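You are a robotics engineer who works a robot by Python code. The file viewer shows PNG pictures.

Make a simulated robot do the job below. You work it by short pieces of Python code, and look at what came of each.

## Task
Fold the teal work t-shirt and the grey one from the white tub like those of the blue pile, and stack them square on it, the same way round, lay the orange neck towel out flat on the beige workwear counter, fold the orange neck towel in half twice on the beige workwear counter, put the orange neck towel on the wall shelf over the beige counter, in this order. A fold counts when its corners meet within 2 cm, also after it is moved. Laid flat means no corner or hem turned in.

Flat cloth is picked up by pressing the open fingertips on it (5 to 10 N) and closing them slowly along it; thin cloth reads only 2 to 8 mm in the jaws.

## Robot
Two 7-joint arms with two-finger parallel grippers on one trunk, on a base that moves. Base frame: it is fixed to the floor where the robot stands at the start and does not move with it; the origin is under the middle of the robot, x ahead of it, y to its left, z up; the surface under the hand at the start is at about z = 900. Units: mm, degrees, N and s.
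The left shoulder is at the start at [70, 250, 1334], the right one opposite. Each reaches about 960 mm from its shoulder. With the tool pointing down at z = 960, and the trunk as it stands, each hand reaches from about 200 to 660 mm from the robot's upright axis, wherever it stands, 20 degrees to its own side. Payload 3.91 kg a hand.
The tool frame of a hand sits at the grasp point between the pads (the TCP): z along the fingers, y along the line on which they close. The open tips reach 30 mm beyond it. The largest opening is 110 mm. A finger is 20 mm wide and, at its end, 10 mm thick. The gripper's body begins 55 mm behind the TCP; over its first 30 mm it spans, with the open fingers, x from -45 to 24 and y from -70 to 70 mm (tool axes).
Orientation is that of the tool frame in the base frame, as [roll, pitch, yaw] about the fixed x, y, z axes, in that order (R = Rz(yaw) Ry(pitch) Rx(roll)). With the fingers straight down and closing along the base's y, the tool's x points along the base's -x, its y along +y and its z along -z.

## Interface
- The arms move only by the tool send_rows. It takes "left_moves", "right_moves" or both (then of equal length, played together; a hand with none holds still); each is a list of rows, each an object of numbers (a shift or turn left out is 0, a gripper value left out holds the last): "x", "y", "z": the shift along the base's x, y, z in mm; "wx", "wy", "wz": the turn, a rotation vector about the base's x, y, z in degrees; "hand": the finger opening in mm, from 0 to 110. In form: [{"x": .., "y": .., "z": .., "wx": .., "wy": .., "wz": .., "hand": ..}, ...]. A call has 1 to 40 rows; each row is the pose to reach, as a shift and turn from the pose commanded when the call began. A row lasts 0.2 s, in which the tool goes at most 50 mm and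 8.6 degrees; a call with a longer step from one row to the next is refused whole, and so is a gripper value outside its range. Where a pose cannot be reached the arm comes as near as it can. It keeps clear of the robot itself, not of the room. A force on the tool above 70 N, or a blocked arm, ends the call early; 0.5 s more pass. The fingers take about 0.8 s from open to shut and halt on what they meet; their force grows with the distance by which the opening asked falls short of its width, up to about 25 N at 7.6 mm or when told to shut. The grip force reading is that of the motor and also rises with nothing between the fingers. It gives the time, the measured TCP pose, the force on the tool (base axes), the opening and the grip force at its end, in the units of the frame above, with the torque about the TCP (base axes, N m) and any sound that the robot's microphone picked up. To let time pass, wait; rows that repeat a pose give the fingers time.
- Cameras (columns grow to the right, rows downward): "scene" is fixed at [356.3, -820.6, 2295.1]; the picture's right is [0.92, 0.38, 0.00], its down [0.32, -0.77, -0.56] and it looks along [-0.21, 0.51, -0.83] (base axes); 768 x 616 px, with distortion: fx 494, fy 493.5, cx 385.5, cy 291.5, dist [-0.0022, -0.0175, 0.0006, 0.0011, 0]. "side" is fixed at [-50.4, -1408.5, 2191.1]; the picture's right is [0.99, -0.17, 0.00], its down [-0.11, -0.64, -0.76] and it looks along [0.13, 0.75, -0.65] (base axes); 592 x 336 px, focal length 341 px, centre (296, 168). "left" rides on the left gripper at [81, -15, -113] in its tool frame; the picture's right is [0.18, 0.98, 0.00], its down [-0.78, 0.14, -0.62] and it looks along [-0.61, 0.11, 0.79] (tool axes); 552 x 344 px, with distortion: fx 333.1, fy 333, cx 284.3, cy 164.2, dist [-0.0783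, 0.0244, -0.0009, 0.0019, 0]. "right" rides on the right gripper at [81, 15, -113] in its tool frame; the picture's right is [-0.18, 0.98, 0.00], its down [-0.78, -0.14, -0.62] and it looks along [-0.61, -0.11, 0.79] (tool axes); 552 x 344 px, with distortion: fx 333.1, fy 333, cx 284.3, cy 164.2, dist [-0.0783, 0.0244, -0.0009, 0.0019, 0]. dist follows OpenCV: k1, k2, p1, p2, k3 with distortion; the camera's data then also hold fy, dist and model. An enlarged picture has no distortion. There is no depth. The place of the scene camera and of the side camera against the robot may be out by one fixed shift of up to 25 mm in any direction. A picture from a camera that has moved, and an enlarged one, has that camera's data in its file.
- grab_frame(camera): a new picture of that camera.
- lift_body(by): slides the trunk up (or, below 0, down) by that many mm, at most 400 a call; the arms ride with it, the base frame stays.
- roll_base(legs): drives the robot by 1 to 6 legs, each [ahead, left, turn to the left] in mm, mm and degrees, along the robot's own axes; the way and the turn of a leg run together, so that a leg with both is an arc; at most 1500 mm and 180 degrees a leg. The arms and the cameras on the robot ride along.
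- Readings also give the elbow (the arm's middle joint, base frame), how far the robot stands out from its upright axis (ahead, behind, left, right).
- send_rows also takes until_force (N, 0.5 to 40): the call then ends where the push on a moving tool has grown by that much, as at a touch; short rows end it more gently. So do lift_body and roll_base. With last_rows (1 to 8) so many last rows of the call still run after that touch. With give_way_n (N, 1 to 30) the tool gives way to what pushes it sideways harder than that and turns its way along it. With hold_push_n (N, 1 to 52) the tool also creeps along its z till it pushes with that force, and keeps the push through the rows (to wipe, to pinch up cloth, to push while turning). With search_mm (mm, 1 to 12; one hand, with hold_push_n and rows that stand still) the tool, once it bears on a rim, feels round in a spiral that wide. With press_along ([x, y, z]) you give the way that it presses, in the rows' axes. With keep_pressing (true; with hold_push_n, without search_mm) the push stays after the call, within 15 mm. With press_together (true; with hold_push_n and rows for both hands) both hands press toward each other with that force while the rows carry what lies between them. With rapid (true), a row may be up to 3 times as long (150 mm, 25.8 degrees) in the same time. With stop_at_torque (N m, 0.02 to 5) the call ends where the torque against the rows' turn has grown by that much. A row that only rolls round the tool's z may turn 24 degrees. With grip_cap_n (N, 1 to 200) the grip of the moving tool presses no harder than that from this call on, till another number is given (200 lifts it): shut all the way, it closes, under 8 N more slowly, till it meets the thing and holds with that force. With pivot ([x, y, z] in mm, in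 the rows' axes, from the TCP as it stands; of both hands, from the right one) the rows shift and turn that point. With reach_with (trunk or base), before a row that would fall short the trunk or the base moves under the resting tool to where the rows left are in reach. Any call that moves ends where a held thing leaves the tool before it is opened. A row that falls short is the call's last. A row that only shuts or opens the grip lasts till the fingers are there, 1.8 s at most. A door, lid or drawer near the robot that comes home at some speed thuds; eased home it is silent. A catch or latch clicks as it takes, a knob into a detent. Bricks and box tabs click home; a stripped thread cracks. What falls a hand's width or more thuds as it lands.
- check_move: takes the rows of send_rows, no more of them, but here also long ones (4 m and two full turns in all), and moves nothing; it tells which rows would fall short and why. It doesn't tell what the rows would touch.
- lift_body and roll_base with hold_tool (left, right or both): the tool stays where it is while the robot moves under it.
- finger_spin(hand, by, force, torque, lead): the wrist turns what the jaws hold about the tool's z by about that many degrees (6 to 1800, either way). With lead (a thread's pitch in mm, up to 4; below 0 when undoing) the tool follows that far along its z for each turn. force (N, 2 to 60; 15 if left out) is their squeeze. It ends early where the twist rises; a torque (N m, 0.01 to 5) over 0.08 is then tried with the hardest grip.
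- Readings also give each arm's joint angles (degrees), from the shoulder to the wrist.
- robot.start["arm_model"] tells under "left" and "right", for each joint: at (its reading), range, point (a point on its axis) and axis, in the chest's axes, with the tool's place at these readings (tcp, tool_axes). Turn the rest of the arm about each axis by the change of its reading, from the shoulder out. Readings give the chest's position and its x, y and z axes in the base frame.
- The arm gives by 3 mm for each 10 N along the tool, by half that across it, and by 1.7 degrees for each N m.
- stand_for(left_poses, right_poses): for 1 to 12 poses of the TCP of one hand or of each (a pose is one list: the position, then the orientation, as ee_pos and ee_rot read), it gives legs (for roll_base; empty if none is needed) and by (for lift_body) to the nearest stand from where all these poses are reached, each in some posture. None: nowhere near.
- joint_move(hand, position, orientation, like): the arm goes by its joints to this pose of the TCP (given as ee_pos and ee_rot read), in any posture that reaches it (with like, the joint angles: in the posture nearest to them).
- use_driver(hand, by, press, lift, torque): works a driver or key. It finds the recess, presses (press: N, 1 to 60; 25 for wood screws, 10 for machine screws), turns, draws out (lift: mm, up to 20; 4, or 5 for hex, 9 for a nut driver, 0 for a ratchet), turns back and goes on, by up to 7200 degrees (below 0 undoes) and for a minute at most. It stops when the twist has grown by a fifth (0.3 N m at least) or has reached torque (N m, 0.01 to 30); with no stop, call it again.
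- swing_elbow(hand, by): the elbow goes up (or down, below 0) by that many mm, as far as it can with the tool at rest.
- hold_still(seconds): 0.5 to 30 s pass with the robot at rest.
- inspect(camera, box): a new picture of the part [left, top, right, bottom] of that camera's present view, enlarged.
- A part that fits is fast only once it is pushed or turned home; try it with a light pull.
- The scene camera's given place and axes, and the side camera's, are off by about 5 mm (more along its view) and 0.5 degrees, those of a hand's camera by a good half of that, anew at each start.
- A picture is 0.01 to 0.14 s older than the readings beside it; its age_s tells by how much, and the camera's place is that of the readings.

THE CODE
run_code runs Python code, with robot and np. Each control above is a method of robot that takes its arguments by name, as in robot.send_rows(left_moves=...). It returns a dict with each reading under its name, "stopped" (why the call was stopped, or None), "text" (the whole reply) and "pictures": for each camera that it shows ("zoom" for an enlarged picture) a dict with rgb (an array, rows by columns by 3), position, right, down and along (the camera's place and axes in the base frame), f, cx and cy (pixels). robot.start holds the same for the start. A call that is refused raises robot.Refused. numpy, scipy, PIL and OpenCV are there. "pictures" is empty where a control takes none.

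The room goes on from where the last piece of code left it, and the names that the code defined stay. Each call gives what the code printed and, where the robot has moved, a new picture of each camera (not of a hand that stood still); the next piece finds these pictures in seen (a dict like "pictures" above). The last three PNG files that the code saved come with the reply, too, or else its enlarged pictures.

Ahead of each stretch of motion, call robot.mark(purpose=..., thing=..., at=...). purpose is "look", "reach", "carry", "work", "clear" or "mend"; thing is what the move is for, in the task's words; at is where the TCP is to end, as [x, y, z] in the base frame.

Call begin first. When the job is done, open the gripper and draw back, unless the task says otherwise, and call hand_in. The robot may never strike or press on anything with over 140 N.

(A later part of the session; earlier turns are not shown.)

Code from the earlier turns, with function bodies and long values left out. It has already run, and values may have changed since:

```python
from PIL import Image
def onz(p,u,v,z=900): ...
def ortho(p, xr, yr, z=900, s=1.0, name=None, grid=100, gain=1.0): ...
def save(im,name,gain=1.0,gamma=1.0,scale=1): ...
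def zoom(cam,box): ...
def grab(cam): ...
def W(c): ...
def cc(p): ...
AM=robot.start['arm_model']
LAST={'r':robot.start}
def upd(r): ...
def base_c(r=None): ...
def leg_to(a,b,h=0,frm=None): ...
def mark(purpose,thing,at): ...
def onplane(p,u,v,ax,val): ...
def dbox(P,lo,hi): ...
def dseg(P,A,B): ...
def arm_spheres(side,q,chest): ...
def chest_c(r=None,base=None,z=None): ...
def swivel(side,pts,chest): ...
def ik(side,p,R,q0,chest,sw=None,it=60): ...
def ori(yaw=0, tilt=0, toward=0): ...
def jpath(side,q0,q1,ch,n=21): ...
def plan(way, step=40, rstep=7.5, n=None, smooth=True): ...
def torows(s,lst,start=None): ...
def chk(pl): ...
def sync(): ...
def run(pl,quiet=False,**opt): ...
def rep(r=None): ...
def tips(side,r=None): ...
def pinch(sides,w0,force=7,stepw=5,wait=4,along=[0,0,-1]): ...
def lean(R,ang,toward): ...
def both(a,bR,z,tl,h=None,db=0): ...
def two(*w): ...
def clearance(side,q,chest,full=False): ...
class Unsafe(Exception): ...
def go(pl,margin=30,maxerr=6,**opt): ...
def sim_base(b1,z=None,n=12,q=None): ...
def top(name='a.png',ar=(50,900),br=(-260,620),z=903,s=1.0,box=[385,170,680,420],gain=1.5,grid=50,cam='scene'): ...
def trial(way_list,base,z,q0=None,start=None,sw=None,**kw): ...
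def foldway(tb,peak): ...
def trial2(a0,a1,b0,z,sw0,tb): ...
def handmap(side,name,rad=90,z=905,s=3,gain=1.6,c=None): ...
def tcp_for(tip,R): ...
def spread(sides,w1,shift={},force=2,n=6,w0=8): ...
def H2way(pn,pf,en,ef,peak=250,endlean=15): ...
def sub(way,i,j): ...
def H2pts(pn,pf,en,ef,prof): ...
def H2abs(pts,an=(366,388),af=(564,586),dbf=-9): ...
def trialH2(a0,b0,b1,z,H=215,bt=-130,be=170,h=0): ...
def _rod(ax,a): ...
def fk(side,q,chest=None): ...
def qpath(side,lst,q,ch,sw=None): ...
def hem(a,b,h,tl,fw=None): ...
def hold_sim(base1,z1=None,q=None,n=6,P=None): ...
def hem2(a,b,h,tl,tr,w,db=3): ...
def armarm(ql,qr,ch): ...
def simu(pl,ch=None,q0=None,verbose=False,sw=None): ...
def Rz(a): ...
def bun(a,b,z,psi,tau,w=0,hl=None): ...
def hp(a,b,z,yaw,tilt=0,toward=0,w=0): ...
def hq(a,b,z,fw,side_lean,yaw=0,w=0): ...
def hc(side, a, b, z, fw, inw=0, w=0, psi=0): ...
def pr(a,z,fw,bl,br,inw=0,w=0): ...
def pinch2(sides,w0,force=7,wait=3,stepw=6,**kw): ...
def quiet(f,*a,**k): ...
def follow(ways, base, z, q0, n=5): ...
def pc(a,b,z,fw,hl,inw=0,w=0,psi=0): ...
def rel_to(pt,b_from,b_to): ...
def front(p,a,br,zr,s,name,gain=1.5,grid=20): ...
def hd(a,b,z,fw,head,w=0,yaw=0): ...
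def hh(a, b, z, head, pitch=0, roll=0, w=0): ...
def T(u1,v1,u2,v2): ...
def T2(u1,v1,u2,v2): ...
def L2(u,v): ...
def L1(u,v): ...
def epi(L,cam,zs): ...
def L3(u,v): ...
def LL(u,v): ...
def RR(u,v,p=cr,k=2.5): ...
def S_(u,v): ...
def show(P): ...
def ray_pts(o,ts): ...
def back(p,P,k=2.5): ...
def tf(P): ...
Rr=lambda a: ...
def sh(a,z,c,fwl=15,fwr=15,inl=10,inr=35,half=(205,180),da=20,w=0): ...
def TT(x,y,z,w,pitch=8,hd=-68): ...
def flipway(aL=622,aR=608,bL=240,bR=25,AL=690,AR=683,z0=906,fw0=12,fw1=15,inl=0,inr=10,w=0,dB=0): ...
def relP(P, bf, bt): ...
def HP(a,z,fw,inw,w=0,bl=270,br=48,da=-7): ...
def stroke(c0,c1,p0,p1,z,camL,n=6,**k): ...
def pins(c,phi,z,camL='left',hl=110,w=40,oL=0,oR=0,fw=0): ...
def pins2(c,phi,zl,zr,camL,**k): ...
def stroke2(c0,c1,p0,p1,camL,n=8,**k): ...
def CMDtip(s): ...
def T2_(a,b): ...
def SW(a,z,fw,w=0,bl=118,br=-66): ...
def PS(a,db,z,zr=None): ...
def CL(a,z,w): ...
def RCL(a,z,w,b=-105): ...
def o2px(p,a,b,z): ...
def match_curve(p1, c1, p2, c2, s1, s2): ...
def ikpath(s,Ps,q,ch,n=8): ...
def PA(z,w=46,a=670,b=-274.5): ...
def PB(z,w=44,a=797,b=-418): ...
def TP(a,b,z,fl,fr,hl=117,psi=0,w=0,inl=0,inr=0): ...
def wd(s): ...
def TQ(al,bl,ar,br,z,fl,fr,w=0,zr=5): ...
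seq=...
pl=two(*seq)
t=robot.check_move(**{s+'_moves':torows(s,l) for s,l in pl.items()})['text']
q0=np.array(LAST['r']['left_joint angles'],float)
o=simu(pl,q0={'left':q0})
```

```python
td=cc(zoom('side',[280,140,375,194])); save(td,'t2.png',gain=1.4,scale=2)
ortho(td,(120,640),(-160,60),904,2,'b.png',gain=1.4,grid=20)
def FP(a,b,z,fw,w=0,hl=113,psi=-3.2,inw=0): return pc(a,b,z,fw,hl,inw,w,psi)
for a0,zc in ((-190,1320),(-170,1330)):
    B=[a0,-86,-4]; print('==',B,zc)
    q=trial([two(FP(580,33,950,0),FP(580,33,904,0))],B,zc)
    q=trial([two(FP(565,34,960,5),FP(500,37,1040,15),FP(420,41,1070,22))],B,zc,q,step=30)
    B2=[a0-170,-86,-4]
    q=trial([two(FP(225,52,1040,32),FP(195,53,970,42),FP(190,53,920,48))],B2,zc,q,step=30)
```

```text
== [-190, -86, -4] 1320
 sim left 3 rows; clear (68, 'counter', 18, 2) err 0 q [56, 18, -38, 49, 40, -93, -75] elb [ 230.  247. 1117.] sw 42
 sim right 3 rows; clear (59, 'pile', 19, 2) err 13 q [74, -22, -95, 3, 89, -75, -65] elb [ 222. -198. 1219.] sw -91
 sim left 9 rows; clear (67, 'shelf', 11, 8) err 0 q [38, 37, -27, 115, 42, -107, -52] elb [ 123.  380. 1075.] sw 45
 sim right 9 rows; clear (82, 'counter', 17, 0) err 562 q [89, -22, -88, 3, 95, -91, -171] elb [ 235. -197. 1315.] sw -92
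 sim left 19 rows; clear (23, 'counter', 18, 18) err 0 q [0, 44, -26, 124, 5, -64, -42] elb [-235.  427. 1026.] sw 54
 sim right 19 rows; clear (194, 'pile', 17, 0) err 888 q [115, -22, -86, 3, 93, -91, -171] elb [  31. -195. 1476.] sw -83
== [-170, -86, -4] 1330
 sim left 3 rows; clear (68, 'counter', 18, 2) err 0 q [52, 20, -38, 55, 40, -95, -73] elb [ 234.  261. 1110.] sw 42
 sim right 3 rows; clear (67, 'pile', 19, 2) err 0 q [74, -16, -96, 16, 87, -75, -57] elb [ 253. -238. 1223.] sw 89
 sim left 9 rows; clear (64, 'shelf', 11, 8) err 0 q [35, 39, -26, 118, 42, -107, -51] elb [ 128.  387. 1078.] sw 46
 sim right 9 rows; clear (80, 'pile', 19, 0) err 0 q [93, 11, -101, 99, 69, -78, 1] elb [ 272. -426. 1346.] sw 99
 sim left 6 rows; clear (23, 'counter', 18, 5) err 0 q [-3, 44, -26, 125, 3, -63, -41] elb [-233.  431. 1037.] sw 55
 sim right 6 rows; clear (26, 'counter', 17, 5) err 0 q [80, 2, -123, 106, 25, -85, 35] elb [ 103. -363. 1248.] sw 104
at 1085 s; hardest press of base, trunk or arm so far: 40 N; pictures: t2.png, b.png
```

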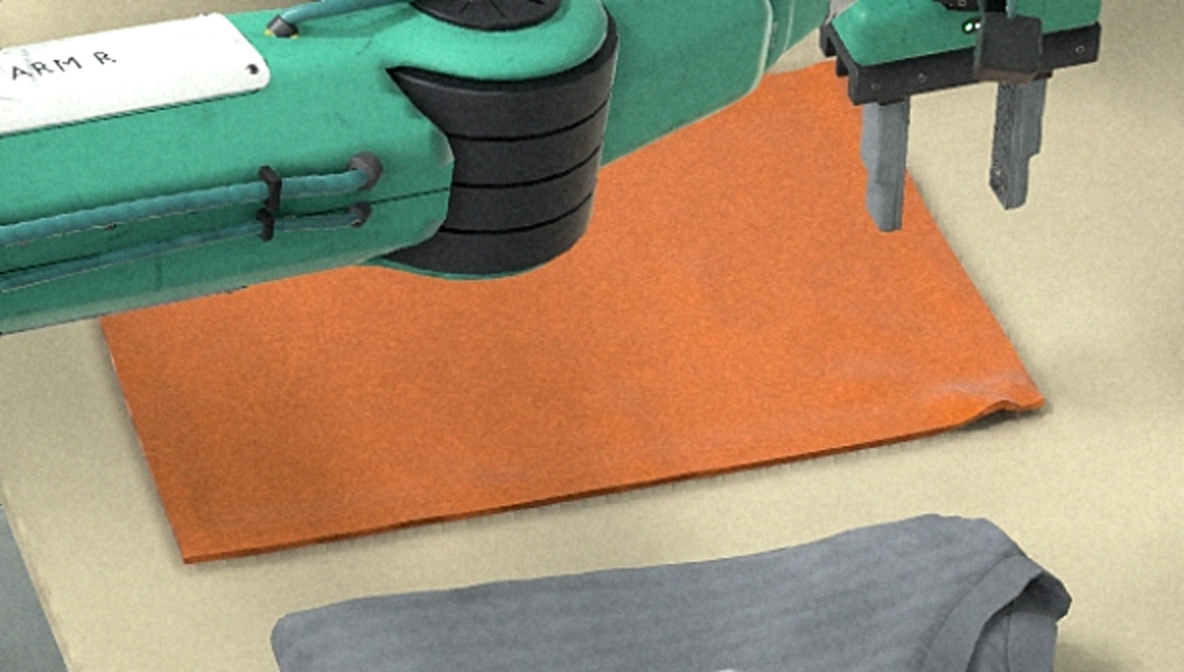

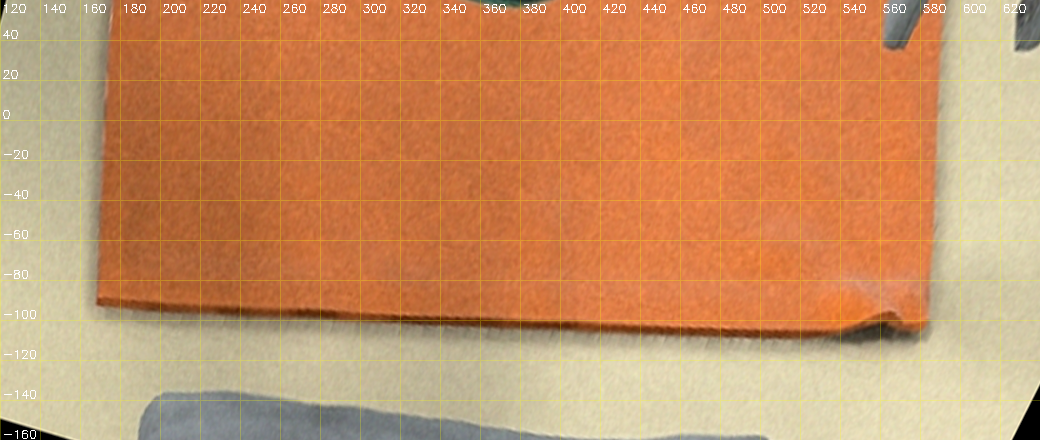

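```python
S6=[-178,-86,1.5]; zc=1339
q=trial([two(FP(580,33,950,0),FP(580,33,904,0))],S6,zc)
q=trial([two(FP(562,34,960,5),FP(500,37,1028,15),FP(420,41,1046,22))],S6,zc,q,step=30)
S7=[S6[0]-170,-78,1.5]
q=trial([two(FP(212,50,985,38),FP(197,51,935,44),FP(194,51,918,45))],S7,zc,q,step=30)
sim_base(S6)
```

```text
sim left 4 rows; clear (52, 'shelf', 5, 0) err 0 q [58, 10, -41, 41, 39, -90, -78] elb [ 227.  233. 1143.] sw 41
 sim right 4 rows; clear (67, 'pile', 19, 3) err 0 q [74, -4, -97, 30, 87, -74, -50] elb [ 278. -277. 1229.] sw 91
 sim left 8 rows; clear (68, 'shelf', 5, 2) err 0 q [37, 32, -33, 111, 38, -103, -54] elb [ 100.  376. 1075.] sw 44
 sim right 8 rows; clear (80, 'pile', 19, 0) err 0 q [90, 18, -103, 102, 65, -78, 4] elb [ 287. -425. 1335.] sw 99
 sim left 6 rows; clear (25, 'counter', 18, 5) err 0 q [9, 39, -36, 119, 7, -66, -45] elb [-228.  419. 1028.] sw 50
 sim right 6 rows; clear (27, 'counter', 17, 5) err 0 q [78, 10, -121, 108, 25, -85, 33] elb [ 114. -371. 1246.] sw 102
 sim base {'left': (36, 'shelf', 5, np.float64(1.0)), 'right': (153, 'pile', 19, np.float64(0.0))}
at 1085 s; hardest press of base, trunk or arm so far: 40 N; pictures: none, as the robot has not moved
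```

```python
mark('reach','orange neck towel',[580,33,934])
Bn=base_c(); P=FP(580,33,950,0,46)
pl=plan(two(tuple(relP(p,S6,Bn) for p in P)),step=30); o=simu(pl)
assert sim_base(S6,q=o)>40
r=go(pl,margin=35,quiet=True)
r=upd(robot.roll_base(legs=[leg_to(*S6)])); sync(); rep()
pL=handmap('left','l.png',rad=60,z=904,s=5,gain=2.0,c=[580,140]); pR=handmap('right','r.png',rad=60,z=904,s=5,gain=1.5,c=[570,-75])
```

```text
sim left 4 rows; clear (73, 'shelf', 7, 0) err 0 q [58, 13, -40, 50, 40, -97, -75] elb [ 194.  211. 1143.] sw 41
 sim right 4 rows; clear (62, 'pile', 16, 3) err 0 q [78, 1, -96, 42, 87, -77, -44] elb [ 205. -356. 1255.] sw 92
 sim base {'left': (73, 'shelf', 5, np.float64(1.0)), 'right': (62, 'pile', 18, np.float64(0.0))}
 sim left 4 rows; clear (73, 'shelf', 7, 0) err 0 q [58, 13, -40, 50, 40, -97, -75] elb [ 194.  211. 1143.] sw 41
 sim right 4 rows; clear (62, 'pile', 16, 3) err 0 q [78, 1, -96, 42, 87, -77, -44] elb [ 205. -356. 1255.] sw 92
t 1088.2 stopped: None | base [-169.8  -92.4    1.5] chest z 1339.6
  left tcp [584.5 145.2 981.1] z [0.0, -0.01, -1.0] y [1.0, -0.05, 0.0] F [0.  0.3 0.9] w 46.6 g 0.1 elb [ 225.  254. 1142.] q [57, 14, -40, 52, 40, -97, -74] sw 41 clr 72 shelf
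  right tcp [572.7 -81.8 980.7] z [-0.0, -0.01, -1.0] y [-1.0, 0.06, 0.0] F [-1.2  0.3  0.1] w 47.0 g 0.2 elb [ 294. -317. 1259.] q [79, 2, -97, 43, 87, -77, -43] sw 93 clr 99 pile
  extra {'hardest press of base, trunk or arm so far': '40 N', 'stops so far': 1}
left tips [584.6 145.  951.1]
right tips [572.6 -82.  950.7]
at 1088 s; hardest press of base, trunk or arm so far: 40 N; pictures: scene, right, left, side, l.png, r.png
```

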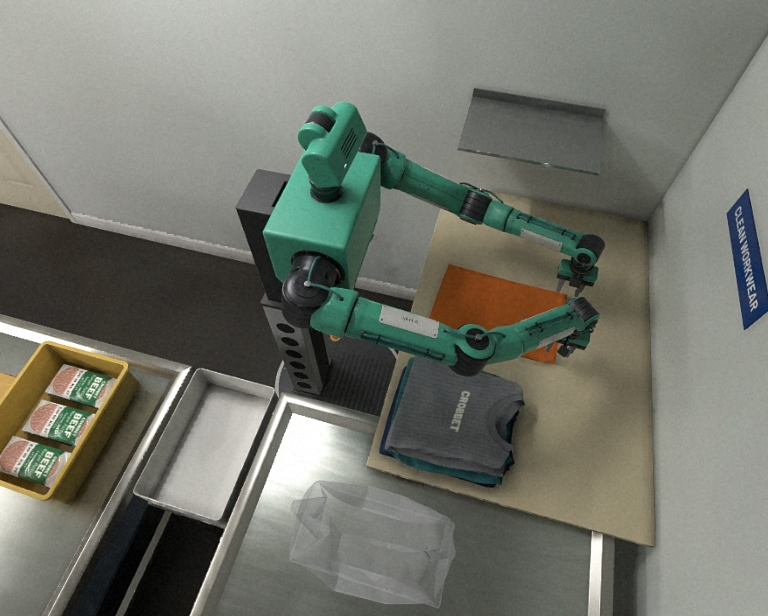

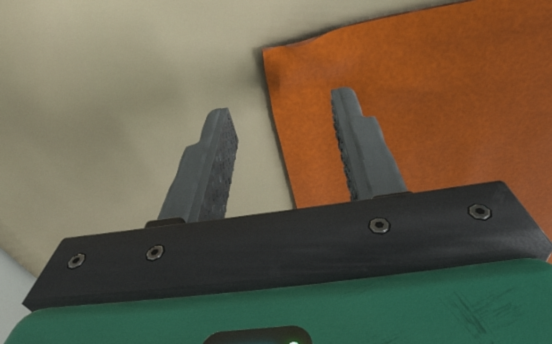

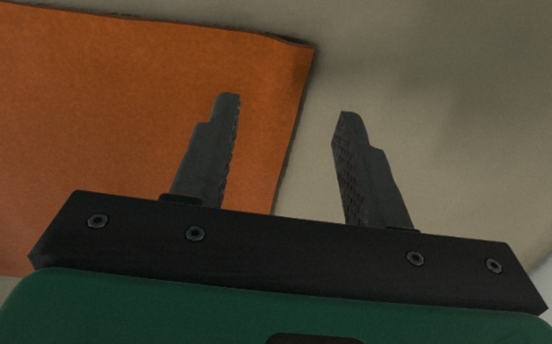

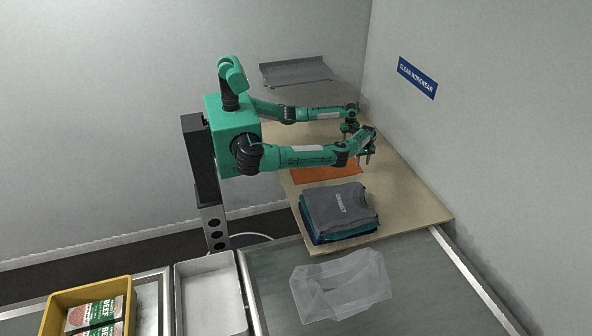

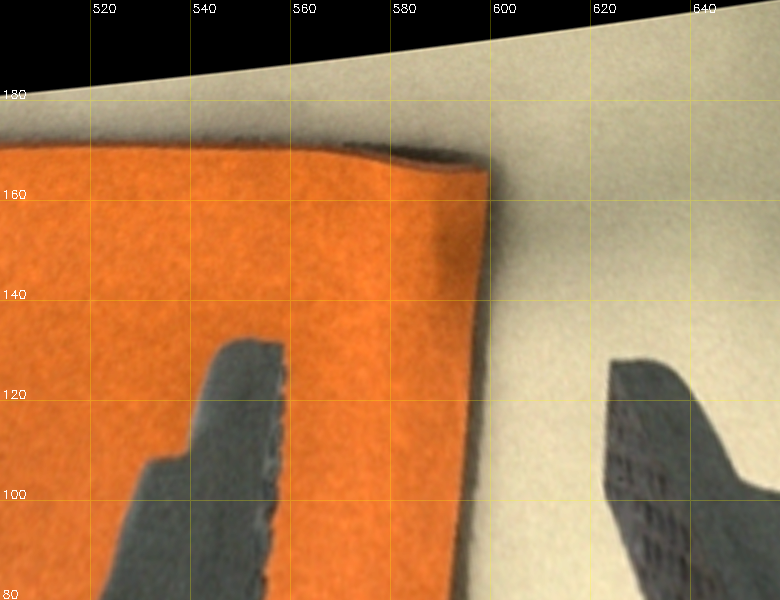

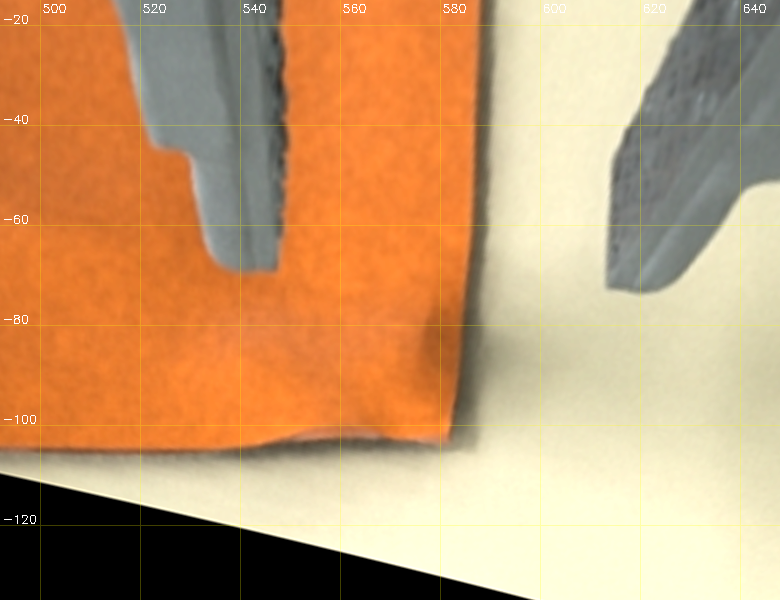

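```python
def pinch3(shift,w0,force=6,wait=3,stepw=6,wend=5,**kw):
    # shift: {side: unit vector (counter frame) toward the finger that stands still}
    ws=[w0]*wait+[w for w in np.arange(w0-stepw,9,-stepw)]+[0,0]; rows={}
    for s,d in shift.items():
        d=W(np.array(d,float)); rows[s+'_moves']=[]
        for i,w in enumerate(ws):
            wn=ws[min(i+1,len(ws)-1)]; m=(w0-max((w+wn)/2,wend))/2 if i>=wait-1 else 0
            rows[s+'_moves'].append({'x':float(d[0]*m),'y':float(d[1]*m),'hand':float(w)})
    r=upd(robot.send_rows(**rows,hold_push_n=force,press_along=[0,0,-1],**kw)); sync(); rep(r); return r
def G1(z): return (hc('left',585,147,z,-2.5,0,42,-3.5),hc('right',571,-82,z+2,-2.5,0,42,-3.5))
r=go(plan(two(G1(914)),step=20),margin=30,quiet=True)
r=go(plan(two(G1(900)),step=6),margin=30,until_force=2.5,quiet=True); print(tips('left'),tips('right'))
d=Rz(-3.5)@np.array([-1.,0,0])
r=pinch3({'left':d,'right':d},42,force=6,wait=4,grip_cap_n=25)
print(tips('left'),tips('right'))
pL=grab('left'); pR=grab('right')
Image.fromarray(np.clip(np.hstack([pL['rgb']*1.4,pR['rgb']*1.0]).astype(float)*1.4,0,255).astype(np.uint8)).save('lr.png')
```

```text
sim left 2 rows; clear (76, 'counter', 17, 1) err 0 q [58, 11, -41, 42, 39, -93, -78] elb [ 235.  235. 1145.] sw 41
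 sim right 2 rows; clear (75, 'pile', 19, 1) err 0 q [75, -2, -97, 33, 88, -76, -49] elb [ 289. -288. 1236.] sw 92
 sim left 3 rows; clear (62, 'counter', 17, 2) err 0 q [58, 10, -41, 40, 39, -91, -78] elb [ 234.  231. 1143.] sw 41
 sim right 3 rows; clear (64, 'counter', 18, 2) err 0 q [74, -3, -96, 31, 88, -76, -50] elb [ 286. -281. 1227.] sw 91
[585.3 146.9 903.6] [571.  -82.  905.2]
t 1093.9 stopped: None | base [-169.9  -92.5    1.5] chest z 1339.6
  left tcp [568.5 147.7 933.4] z [-0.04, 0.0, -1.0] y [1.0, -0.06, -0.04] F [1.2 0.6 5.2] w 4.4 g 25.0 elb [ 216.  251. 1124.] q [54, 13, -40, 50, 39, -95, -75] sw 41 clr 69 counter
  right tcp [554.1 -80.8 935.1] z [-0.05, 0.0, -1.0] y [-1.0, 0.06, 0.05] F [-0.8 -1.   6.9] w 4.8 g 24.9 elb [ 287. -313. 1230.] q [74, 1, -96, 41, 86, -76, -44] sw 90 clr 61 pile
  extra {'hardest press of base, trunk or arm so far': '40 N', 'stops so far': 1}
[567.4 147.7 903.4] [552.7 -80.7 905.1]
at 1094 s; hardest press of base, trunk or arm so far: 40 N; pictures: scene, right, left, side, lr.png
```

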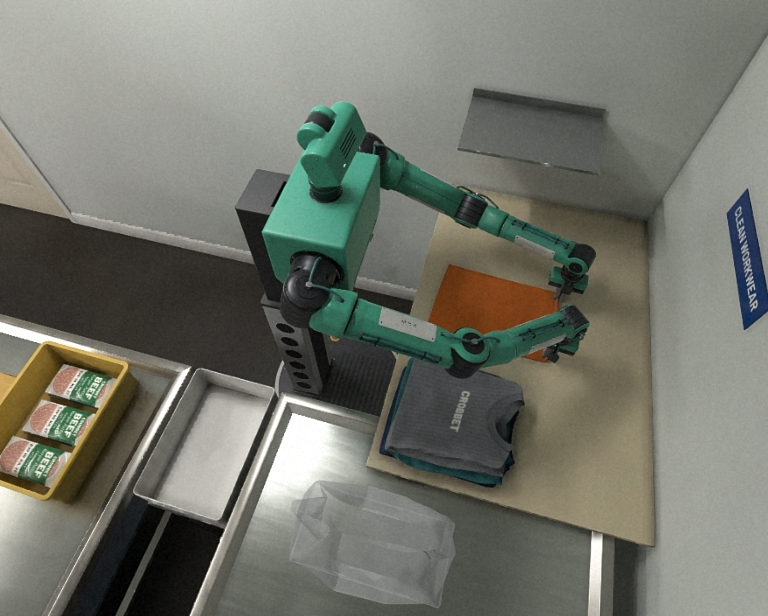

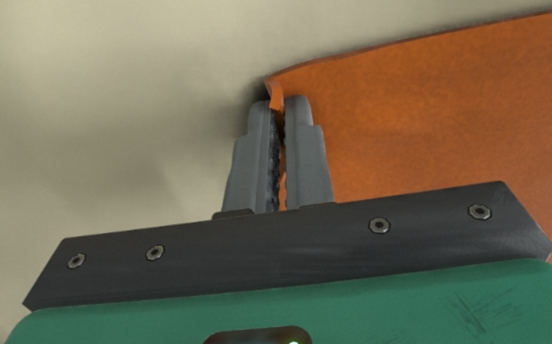

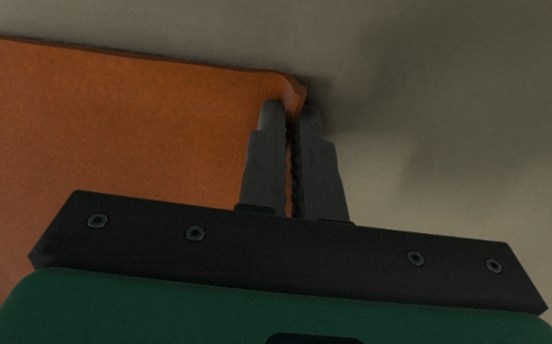

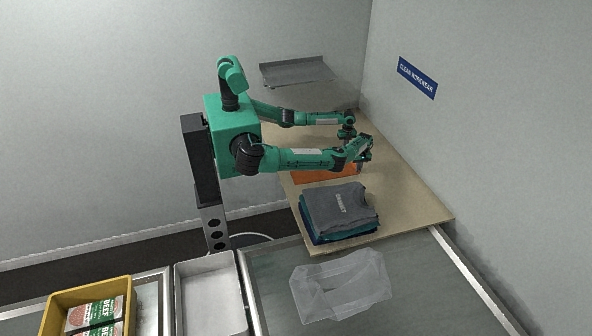

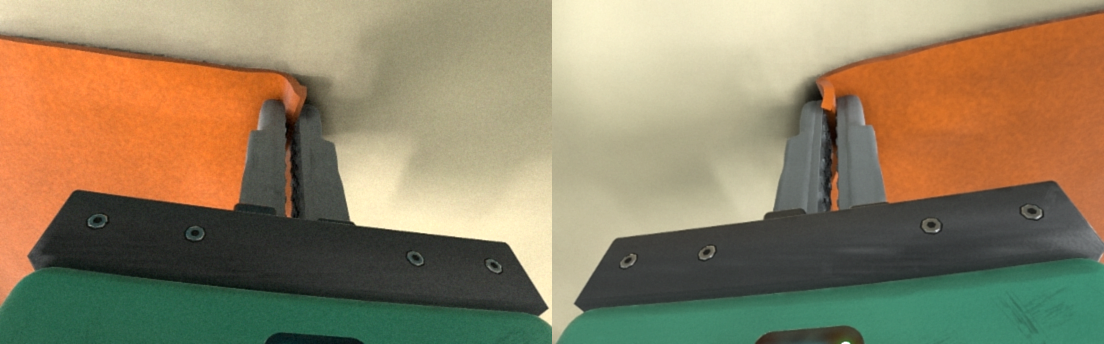

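```python
mark('work','orange neck towel',[175,50,940])
def FP(a,b,z,fw,w=0,hl=114,psi=-3.6,inw=0): return pc(a,b,z,fw,hl,inw,w,psi)
r=go(plan(two(FP(557,33.5,925,0),FP(545,34,968,5),FP(490,37,1025,14),FP(420,41,1042,22)),step=25),margin=30)
assert min(wd('left'),wd('right'))>2
b=base_c(); S7=[b[0]-150,b[1]+8,b[2]]
assert sim_base(S7)>40
r=upd(robot.roll_base(legs=[leg_to(*S7)])); sync(); rep(); print(tips('left'),tips('right'))
top('s1.png',(80,560),(-200,280),904,2,[380,230,560,400])
td=cc(zoom('side',[265,120,365,200])); save(td,'t2.png',gain=1.4,scale=2)
```

```text
sim left 10 rows; clear (70, 'shelf', 5, 3) err 0 q [36, 32, -32, 112, 37, -103, -55] elb [ 100.  376. 1071.] sw 44
 sim right 10 rows; clear (70, 'pile', 19, 0) err 0 q [88, 18, -102, 103, 63, -79, 5] elb [ 293. -428. 1323.] sw 97
t 1097.4 stopped: None | base [-169.9  -92.5    1.5] chest z 1338.7
  left tcp [ 416.1  156.  1066.4] z [0.37, -0.03, -0.93] y [0.93, -0.06, 0.37] F [-0.2  0.4  0.9] w 4.4 g 25.4 elb [  96.  377. 1071.] q [36, 33, -32, 113, 38, -103, -55] sw 44 clr 81 shelf
  right tcp [ 402.6  -73.  1066.2] z [0.38, -0.02, -0.93] y [-0.92, 0.06, -0.38] F [-0.5  0.1  0.3] w 4.4 g 25.1 elb [ 291. -431. 1319.] q [88, 18, -102, 103, 62, -80, 6] sw 96 clr 157 pile
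  extra {'hardest press of base, trunk or arm so far': '40 N', 'stops so far': 1}
 sim base {'left': (81, 'shelf', 11, np.float64(0.64)), 'right': (156, 'pile', 19, np.float64(0.0))}
t 1099.4 stopped: None | base [-325.2  -79.8    1.4] chest z 1338.8
  left tcp [ 267.3  163.7 1065.3] z [0.37, -0.03, -0.93] y [0.93, -0.06, 0.37] F [0.3 0.1 0.6] w 4.4 g 25.0 elb [ -53.  384. 1070.] q [36, 33, -32, 112, 38, -102, -55] sw 44 clr 82 shelf
  right tcp [ 253.1  -65.7 1065.9] z [0.38, -0.02, -0.93] y [-0.92, 0.06, -0.38] F [-1.2  0.   0.3] w 4.4 g 24.3 elb [ 140. -423. 1319.] q [88, 18, -102, 103, 62, -80, 6] sw 96 clr 160 pile
  extra {'hardest press of base, trunk or arm so far': '40 N', 'stops so far': 1}
[ 278.4  162.9 1037.4] [ 264.4  -66.4 1038.1]
at 1100 s; hardest press of base, trunk or arm so far: 40 N; pictures: scene, right, left, side, s1.png, t2.png
```

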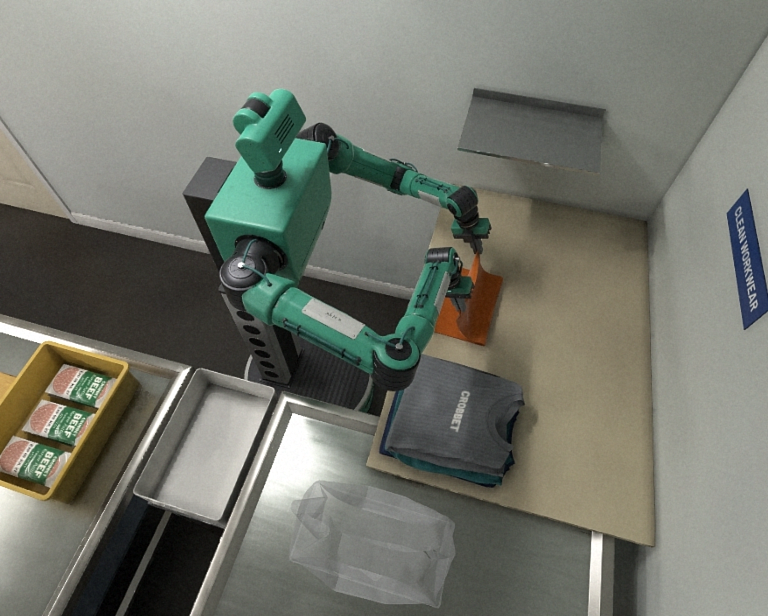

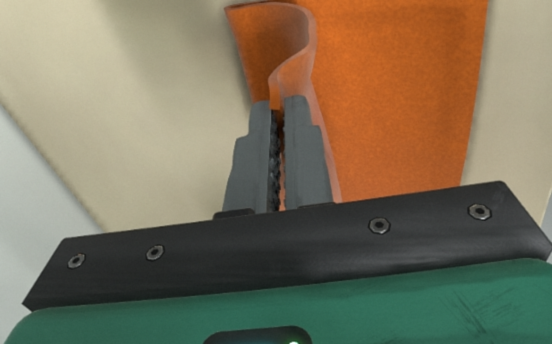

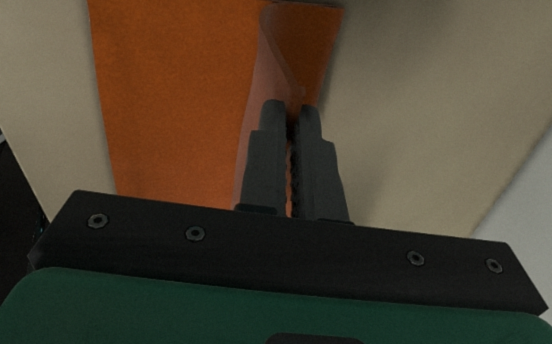

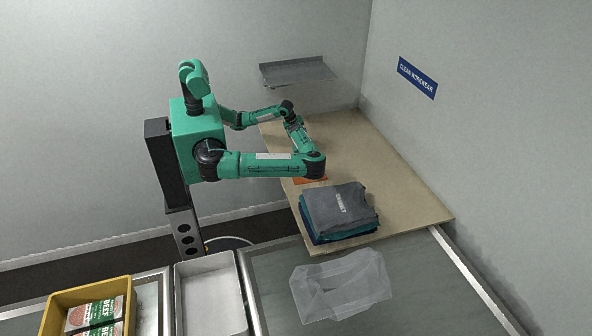

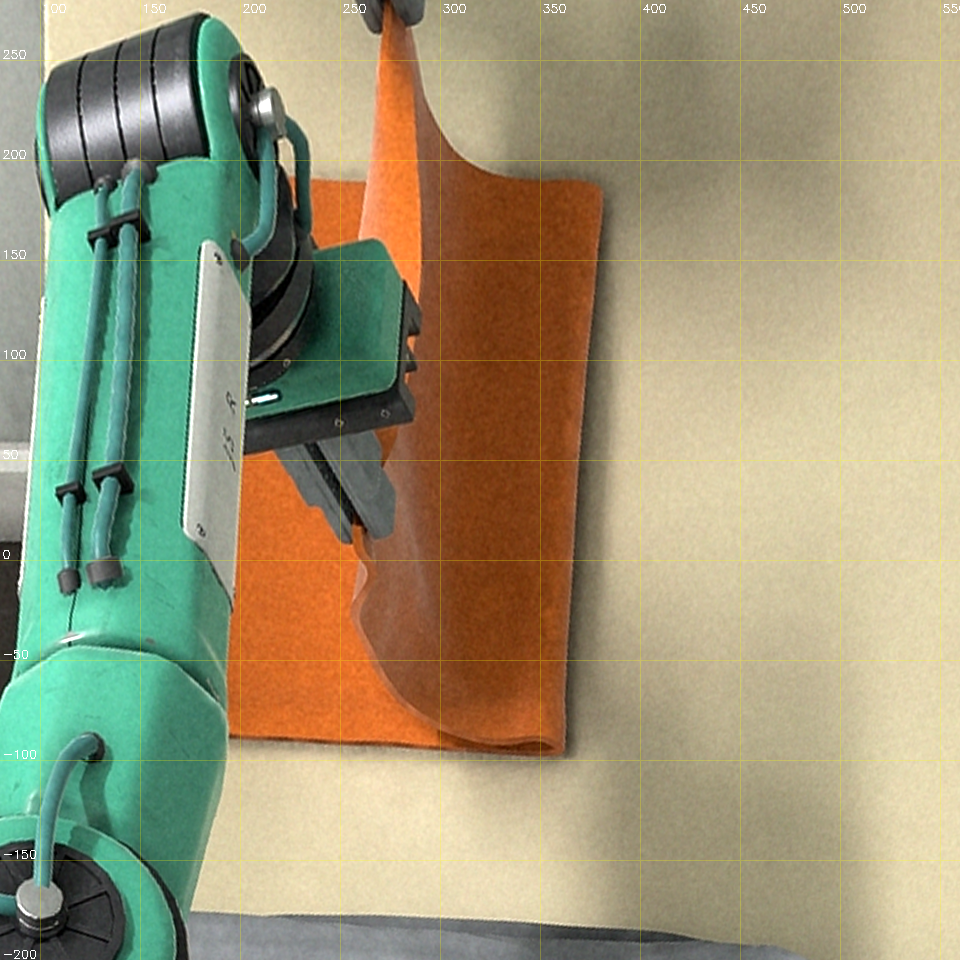

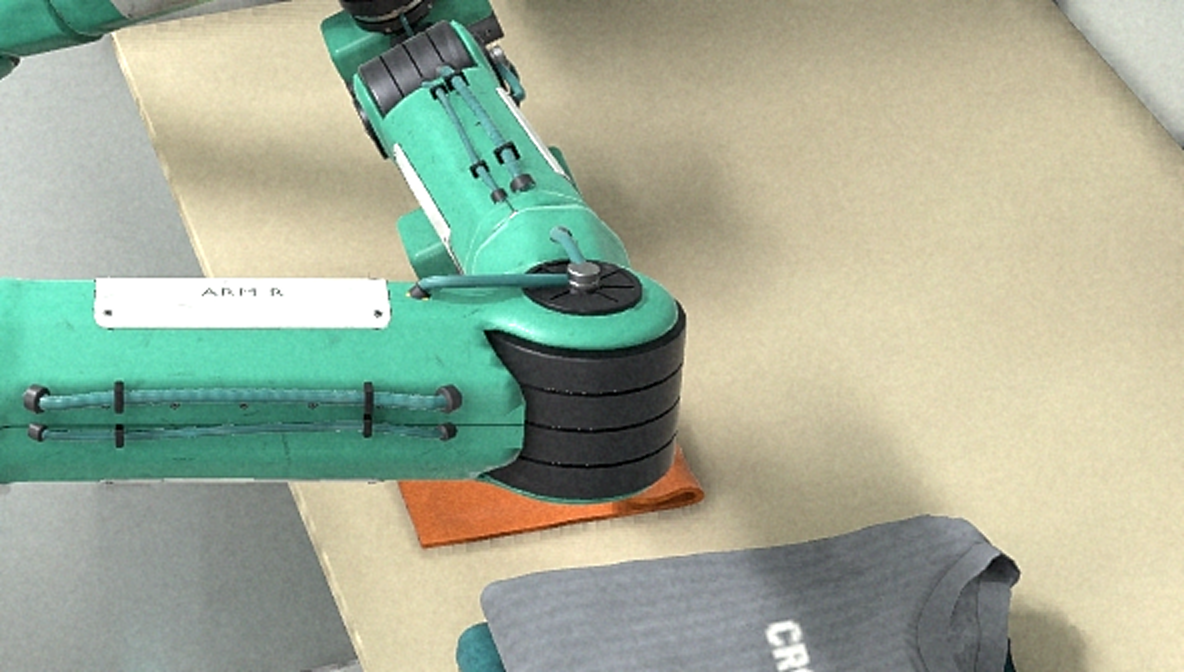

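```python
pL=cc(grab('left')); pR=cc(grab('right'))
print('left cam near edge',[onz(pL,u,v,904).round() for u,v in ((90,3),(98,80),(116,190))])
print('right cam near edge',[onz(pR,u,v,904).round() for u,v in ((487,3),(474,100),(463,178))])
print('side near right',onz(td,421/2,543/2,904).round(), 'fold', onz(td,703/2,493/2,908).round())
print('L fold',onz(pL,345,8,908).round(),'R fold',onz(pR,226,8,908).round())
```

```text
left cam near edge [array([189., 182., 904.]), array([183., 126., 904.]), array([175.,  12., 904.])]
right cam near edge [array([171., -72., 904.]), array([174.,  -0., 904.]), array([176.,  81., 904.])]
side near right [169. -87. 904.] fold [364. -99. 908.]
L fold [383. 181. 908.] R fold [366. -98. 908.]
at 1100 s; hardest press of base, trunk or arm so far: 40 N; pictures: none, as the robot has not moved
```

```python
r=go(plan(two(FP(235,51,1005,32,psi=-4),FP(208,53,955,42,psi=-4.2),FP(202,53.5,922,46,psi=-4.2)),step=20),margin=15)
print(tips('left'),tips('right'))
zl=cc(zoom('left',[150,0,430,200])); save(zl,'l.png',gain=2.0,scale=1.6)
zr=cc(zoom('right',[130,0,410,200])); save(zr,'r.png',gain=1.5,scale=1.6)
top('s1.png',(80,560),(-200,280),906,2,[380,230,560,400])
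```

```text
sim left 8 rows; clear (28, 'counter', 18, 7) err 0 q [5, 40, -34, 122, 6, -65, -45] elb [-220.  426. 1030.] sw 50
 sim right 8 rows; clear (28, 'counter', 17, 7) err 0 q [76, 10, -120, 110, 23, -90, 34] elb [ 138. -368. 1233.] sw 99
t 1102.4 stopped: None | base [-325.1  -79.8    1.4] chest z 1338.7
  left tcp [188.1 168.7 943.4] z [0.72, -0.05, -0.69] y [0.69, -0.05, 0.72] F [ 0.1 -0.1  0.6] w 4.4 g 24.7 elb [-222.  427. 1032.] q [5, 41, -34, 123, 6, -64, -45] sw 51 clr 29 counter
  right tcp [170.5 -58.  943.6] z [0.72, -0.05, -0.69] y [-0.69, 0.05, -0.72] F [-0.3 -0.1  0.6] w 4.1 g 24.2 elb [ 135. -371. 1231.] q [76, 10, -119, 110, 23, -90, 34] sw 98 clr 31 counter
  extra {'hardest press of base, trunk or arm so far': '40 N', 'stops so far': 1}
[209.7 167.2 922.6] [192.1 -59.5 922.8]
at 1102 s; hardest press of base, trunk or arm so far: 40 N; pictures: scene, right, left, side, l.png, r.png, s1.png
```

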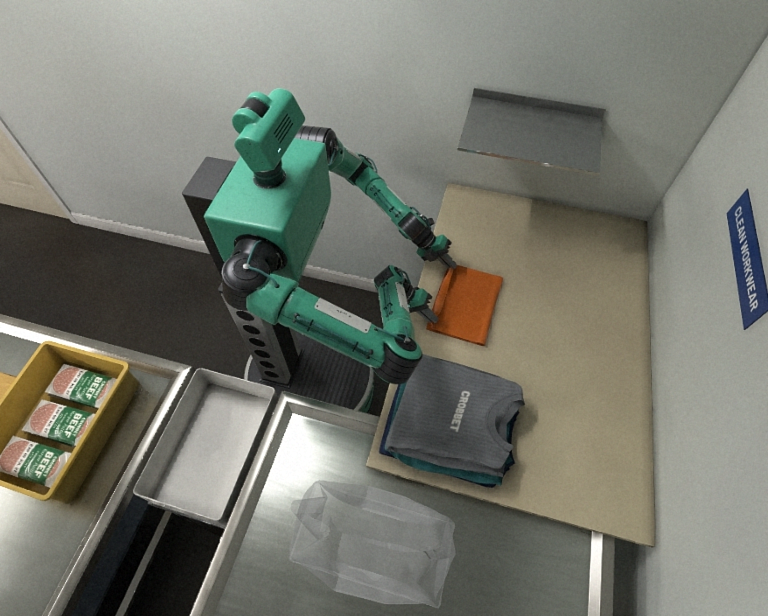

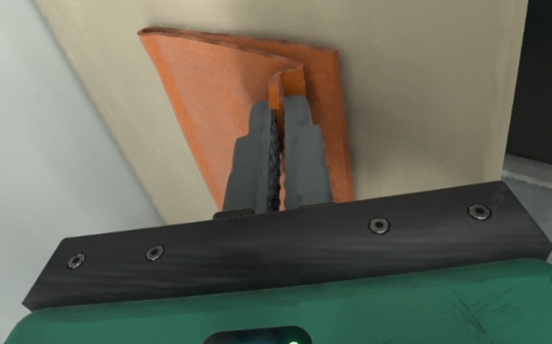

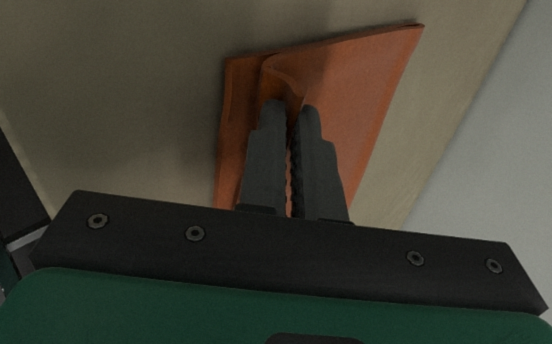

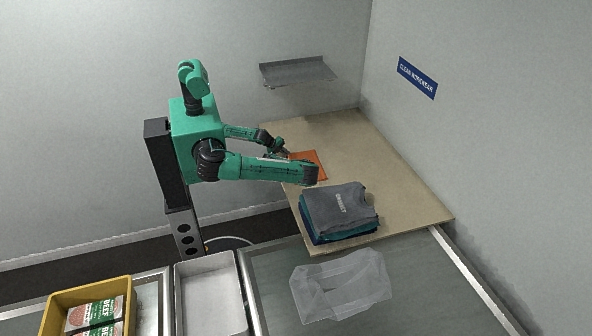

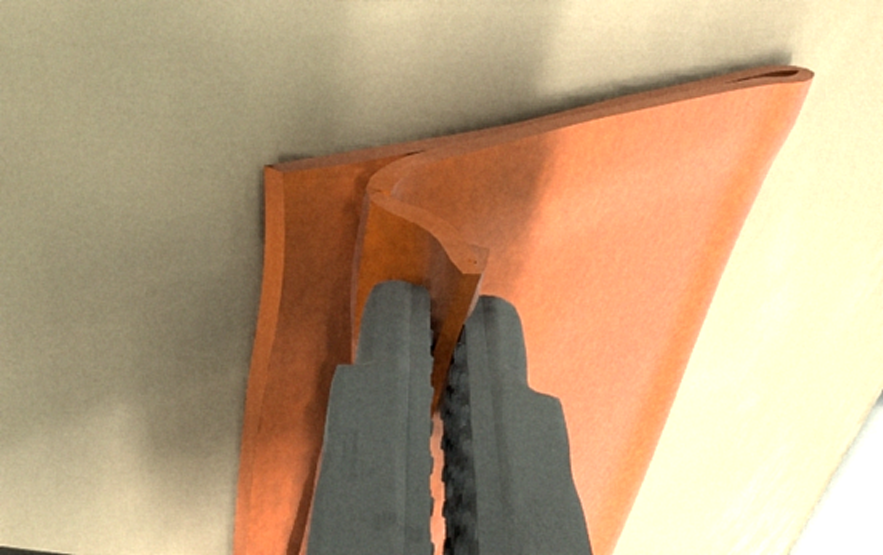

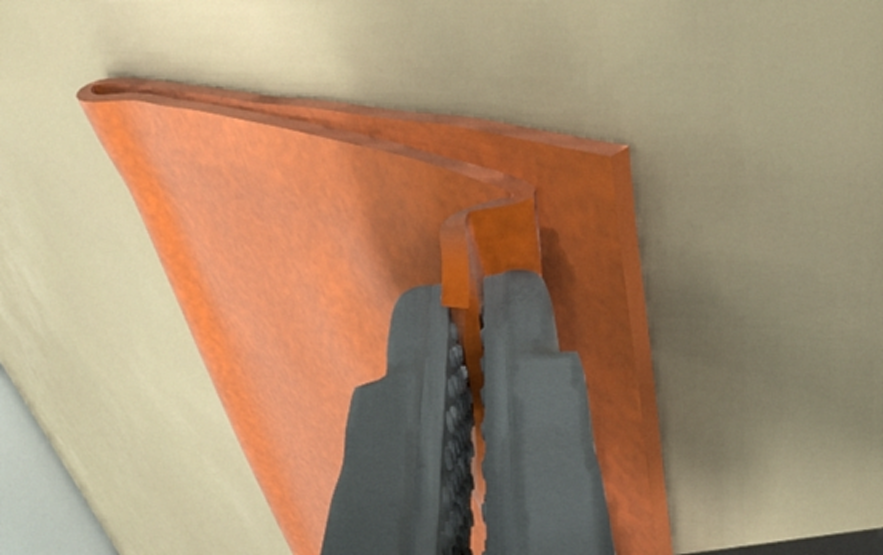

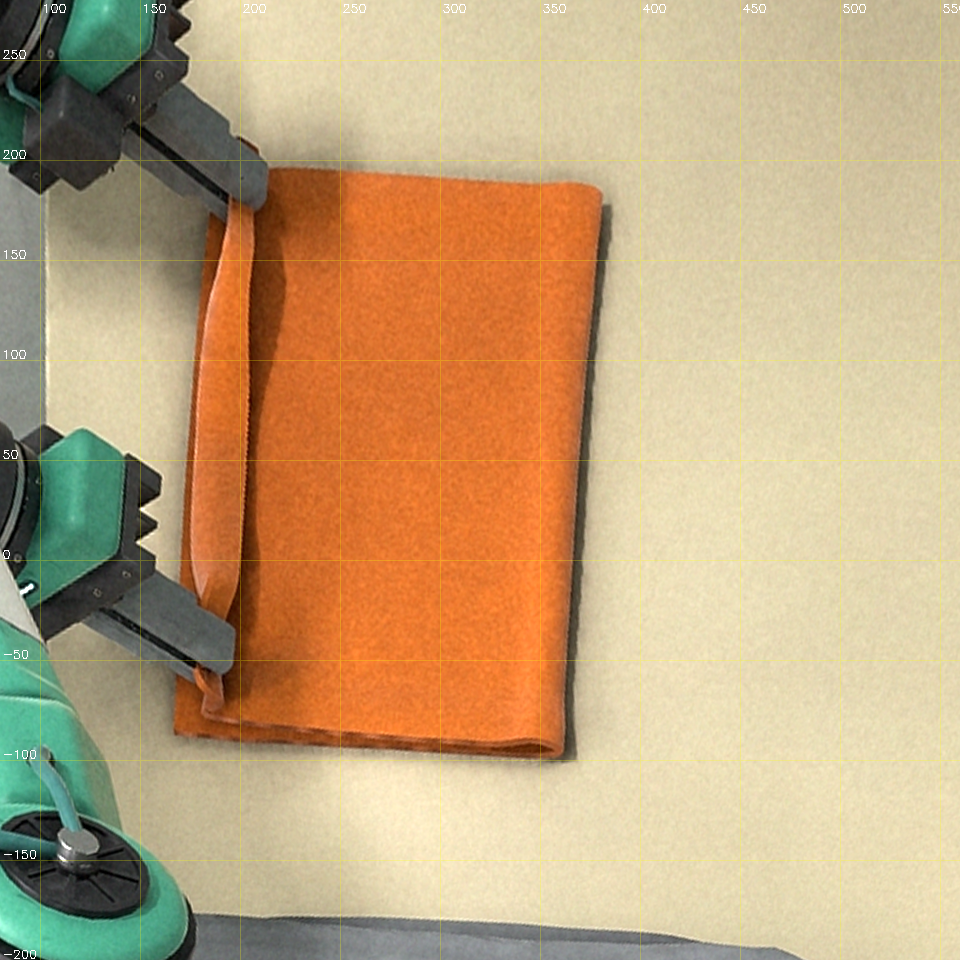

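```python
mark('work','orange neck towel',[178,54,938])
H=115
w=two(FP(225,52,985,36,hl=H,psi=-4),FP(300,47,1055,22,hl=H,psi=-3.8),FP(385,42,1085,10,hl=H,psi=-3.7),FP(412,40,1072,8,hl=H,psi=-3.7))
r=go(plan(w,step=30),margin=15)
td=cc(zoom('side',[265,120,365,200])); save(td,'t2.png',gain=1.4,scale=2)
w=two(FP(340,45,1048,20,hl=H,psi=-3.8),FP(265,50,985,36,hl=H,psi=-4),FP(222,52.5,942,45,hl=H,psi=-4.2),FP(203,53.5,922,47,hl=H,psi=-4.2))
r=go(plan(w,step=22),margin=15)
zl=cc(zoom('left',[150,0,430,200])); save(zl,'l.png',gain=2.0,scale=1.6)
zr=cc(zoom('right',[130,0,410,200])); save(zr,'r.png',gain=1.5,scale=1.6)
top('s1.png',(80,560),(-200,280),906,2,[380,230,560,400])
```

```text
sim left 11 rows; clear (53, 'shelf', 9, 9) err 0 q [59, 19, -38, 71, 42, -106, -68] elb [  74.  301. 1158.] sw 41
 sim right 11 rows; clear (61, 'counter', 17, 0) err 0 q [89, 10, -96, 64, 84, -80, -30] elb [ 150. -366. 1328.] sw 95
t 1105.9 stopped: None | base [-325.1  -79.8    1.4] chest z 1338.8
  left tcp [ 416.2  155.3 1100.9] z [0.14, -0.01, -0.99] y [0.99, -0.06, 0.14] F [0.  0.3 0.4] w 4.4 g 24.8 elb [  73.  310. 1163.] q [60, 21, -40, 72, 45, -105, -66] sw 44 clr 50 shelf
  right tcp [ 401.7  -74.3 1101.4] z [0.14, -0.01, -0.99] y [-0.99, 0.07, -0.14] F [-1.1  0.5  0.3] w 4.4 g 24.9 elb [ 150. -370. 1325.] q [88, 10, -94, 66, 83, -81, -29] sw 93 clr 198 pile
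  extra {'hardest press of base, trunk or arm so far': '40 N', 'stops so far': 1}
 sim left 13 rows; clear (26, 'counter', 18, 12) err 0 q [8, 44, -38, 122, 5, -63, -40] elb [-209.  443. 1046.] sw 55
 sim right 13 rows; clear (26, 'counter', 17, 12) err 0 q [75, 10, -120, 110, 22, -91, 34] elb [ 137. -369. 1229.] sw 98
t 1110.7 stopped: None | base [-325.1  -79.8    1.4] chest z 1338.3
  left tcp [188.3 169.4 943.6] z [0.73, -0.05, -0.68] y [0.68, -0.06, 0.73] F [ 0.1 -0.2  0.7] w 4.4 g 25.4 elb [-210.  443. 1048.] q [8, 44, -39, 123, 4, -64, -40] sw 56 clr 28 counter
  right tcp [171.7 -59.7 943.4] z [0.73, -0.06, -0.68] y [-0.68, 0.05, -0.73] F [-1.3 -0.1  0.9] w 4.1 g 25.3 elb [ 135. -370. 1231.] q [76, 10, -120, 110, 22, -91, 34] sw 99 clr 29 counter
  extra {'hardest press of base, trunk or arm so far': '40 N', 'stops so far': 1}
at 1111 s; hardest press of base, trunk or arm so far: 40 N; pictures: scene, side, l.png, r.png, s1.png
```

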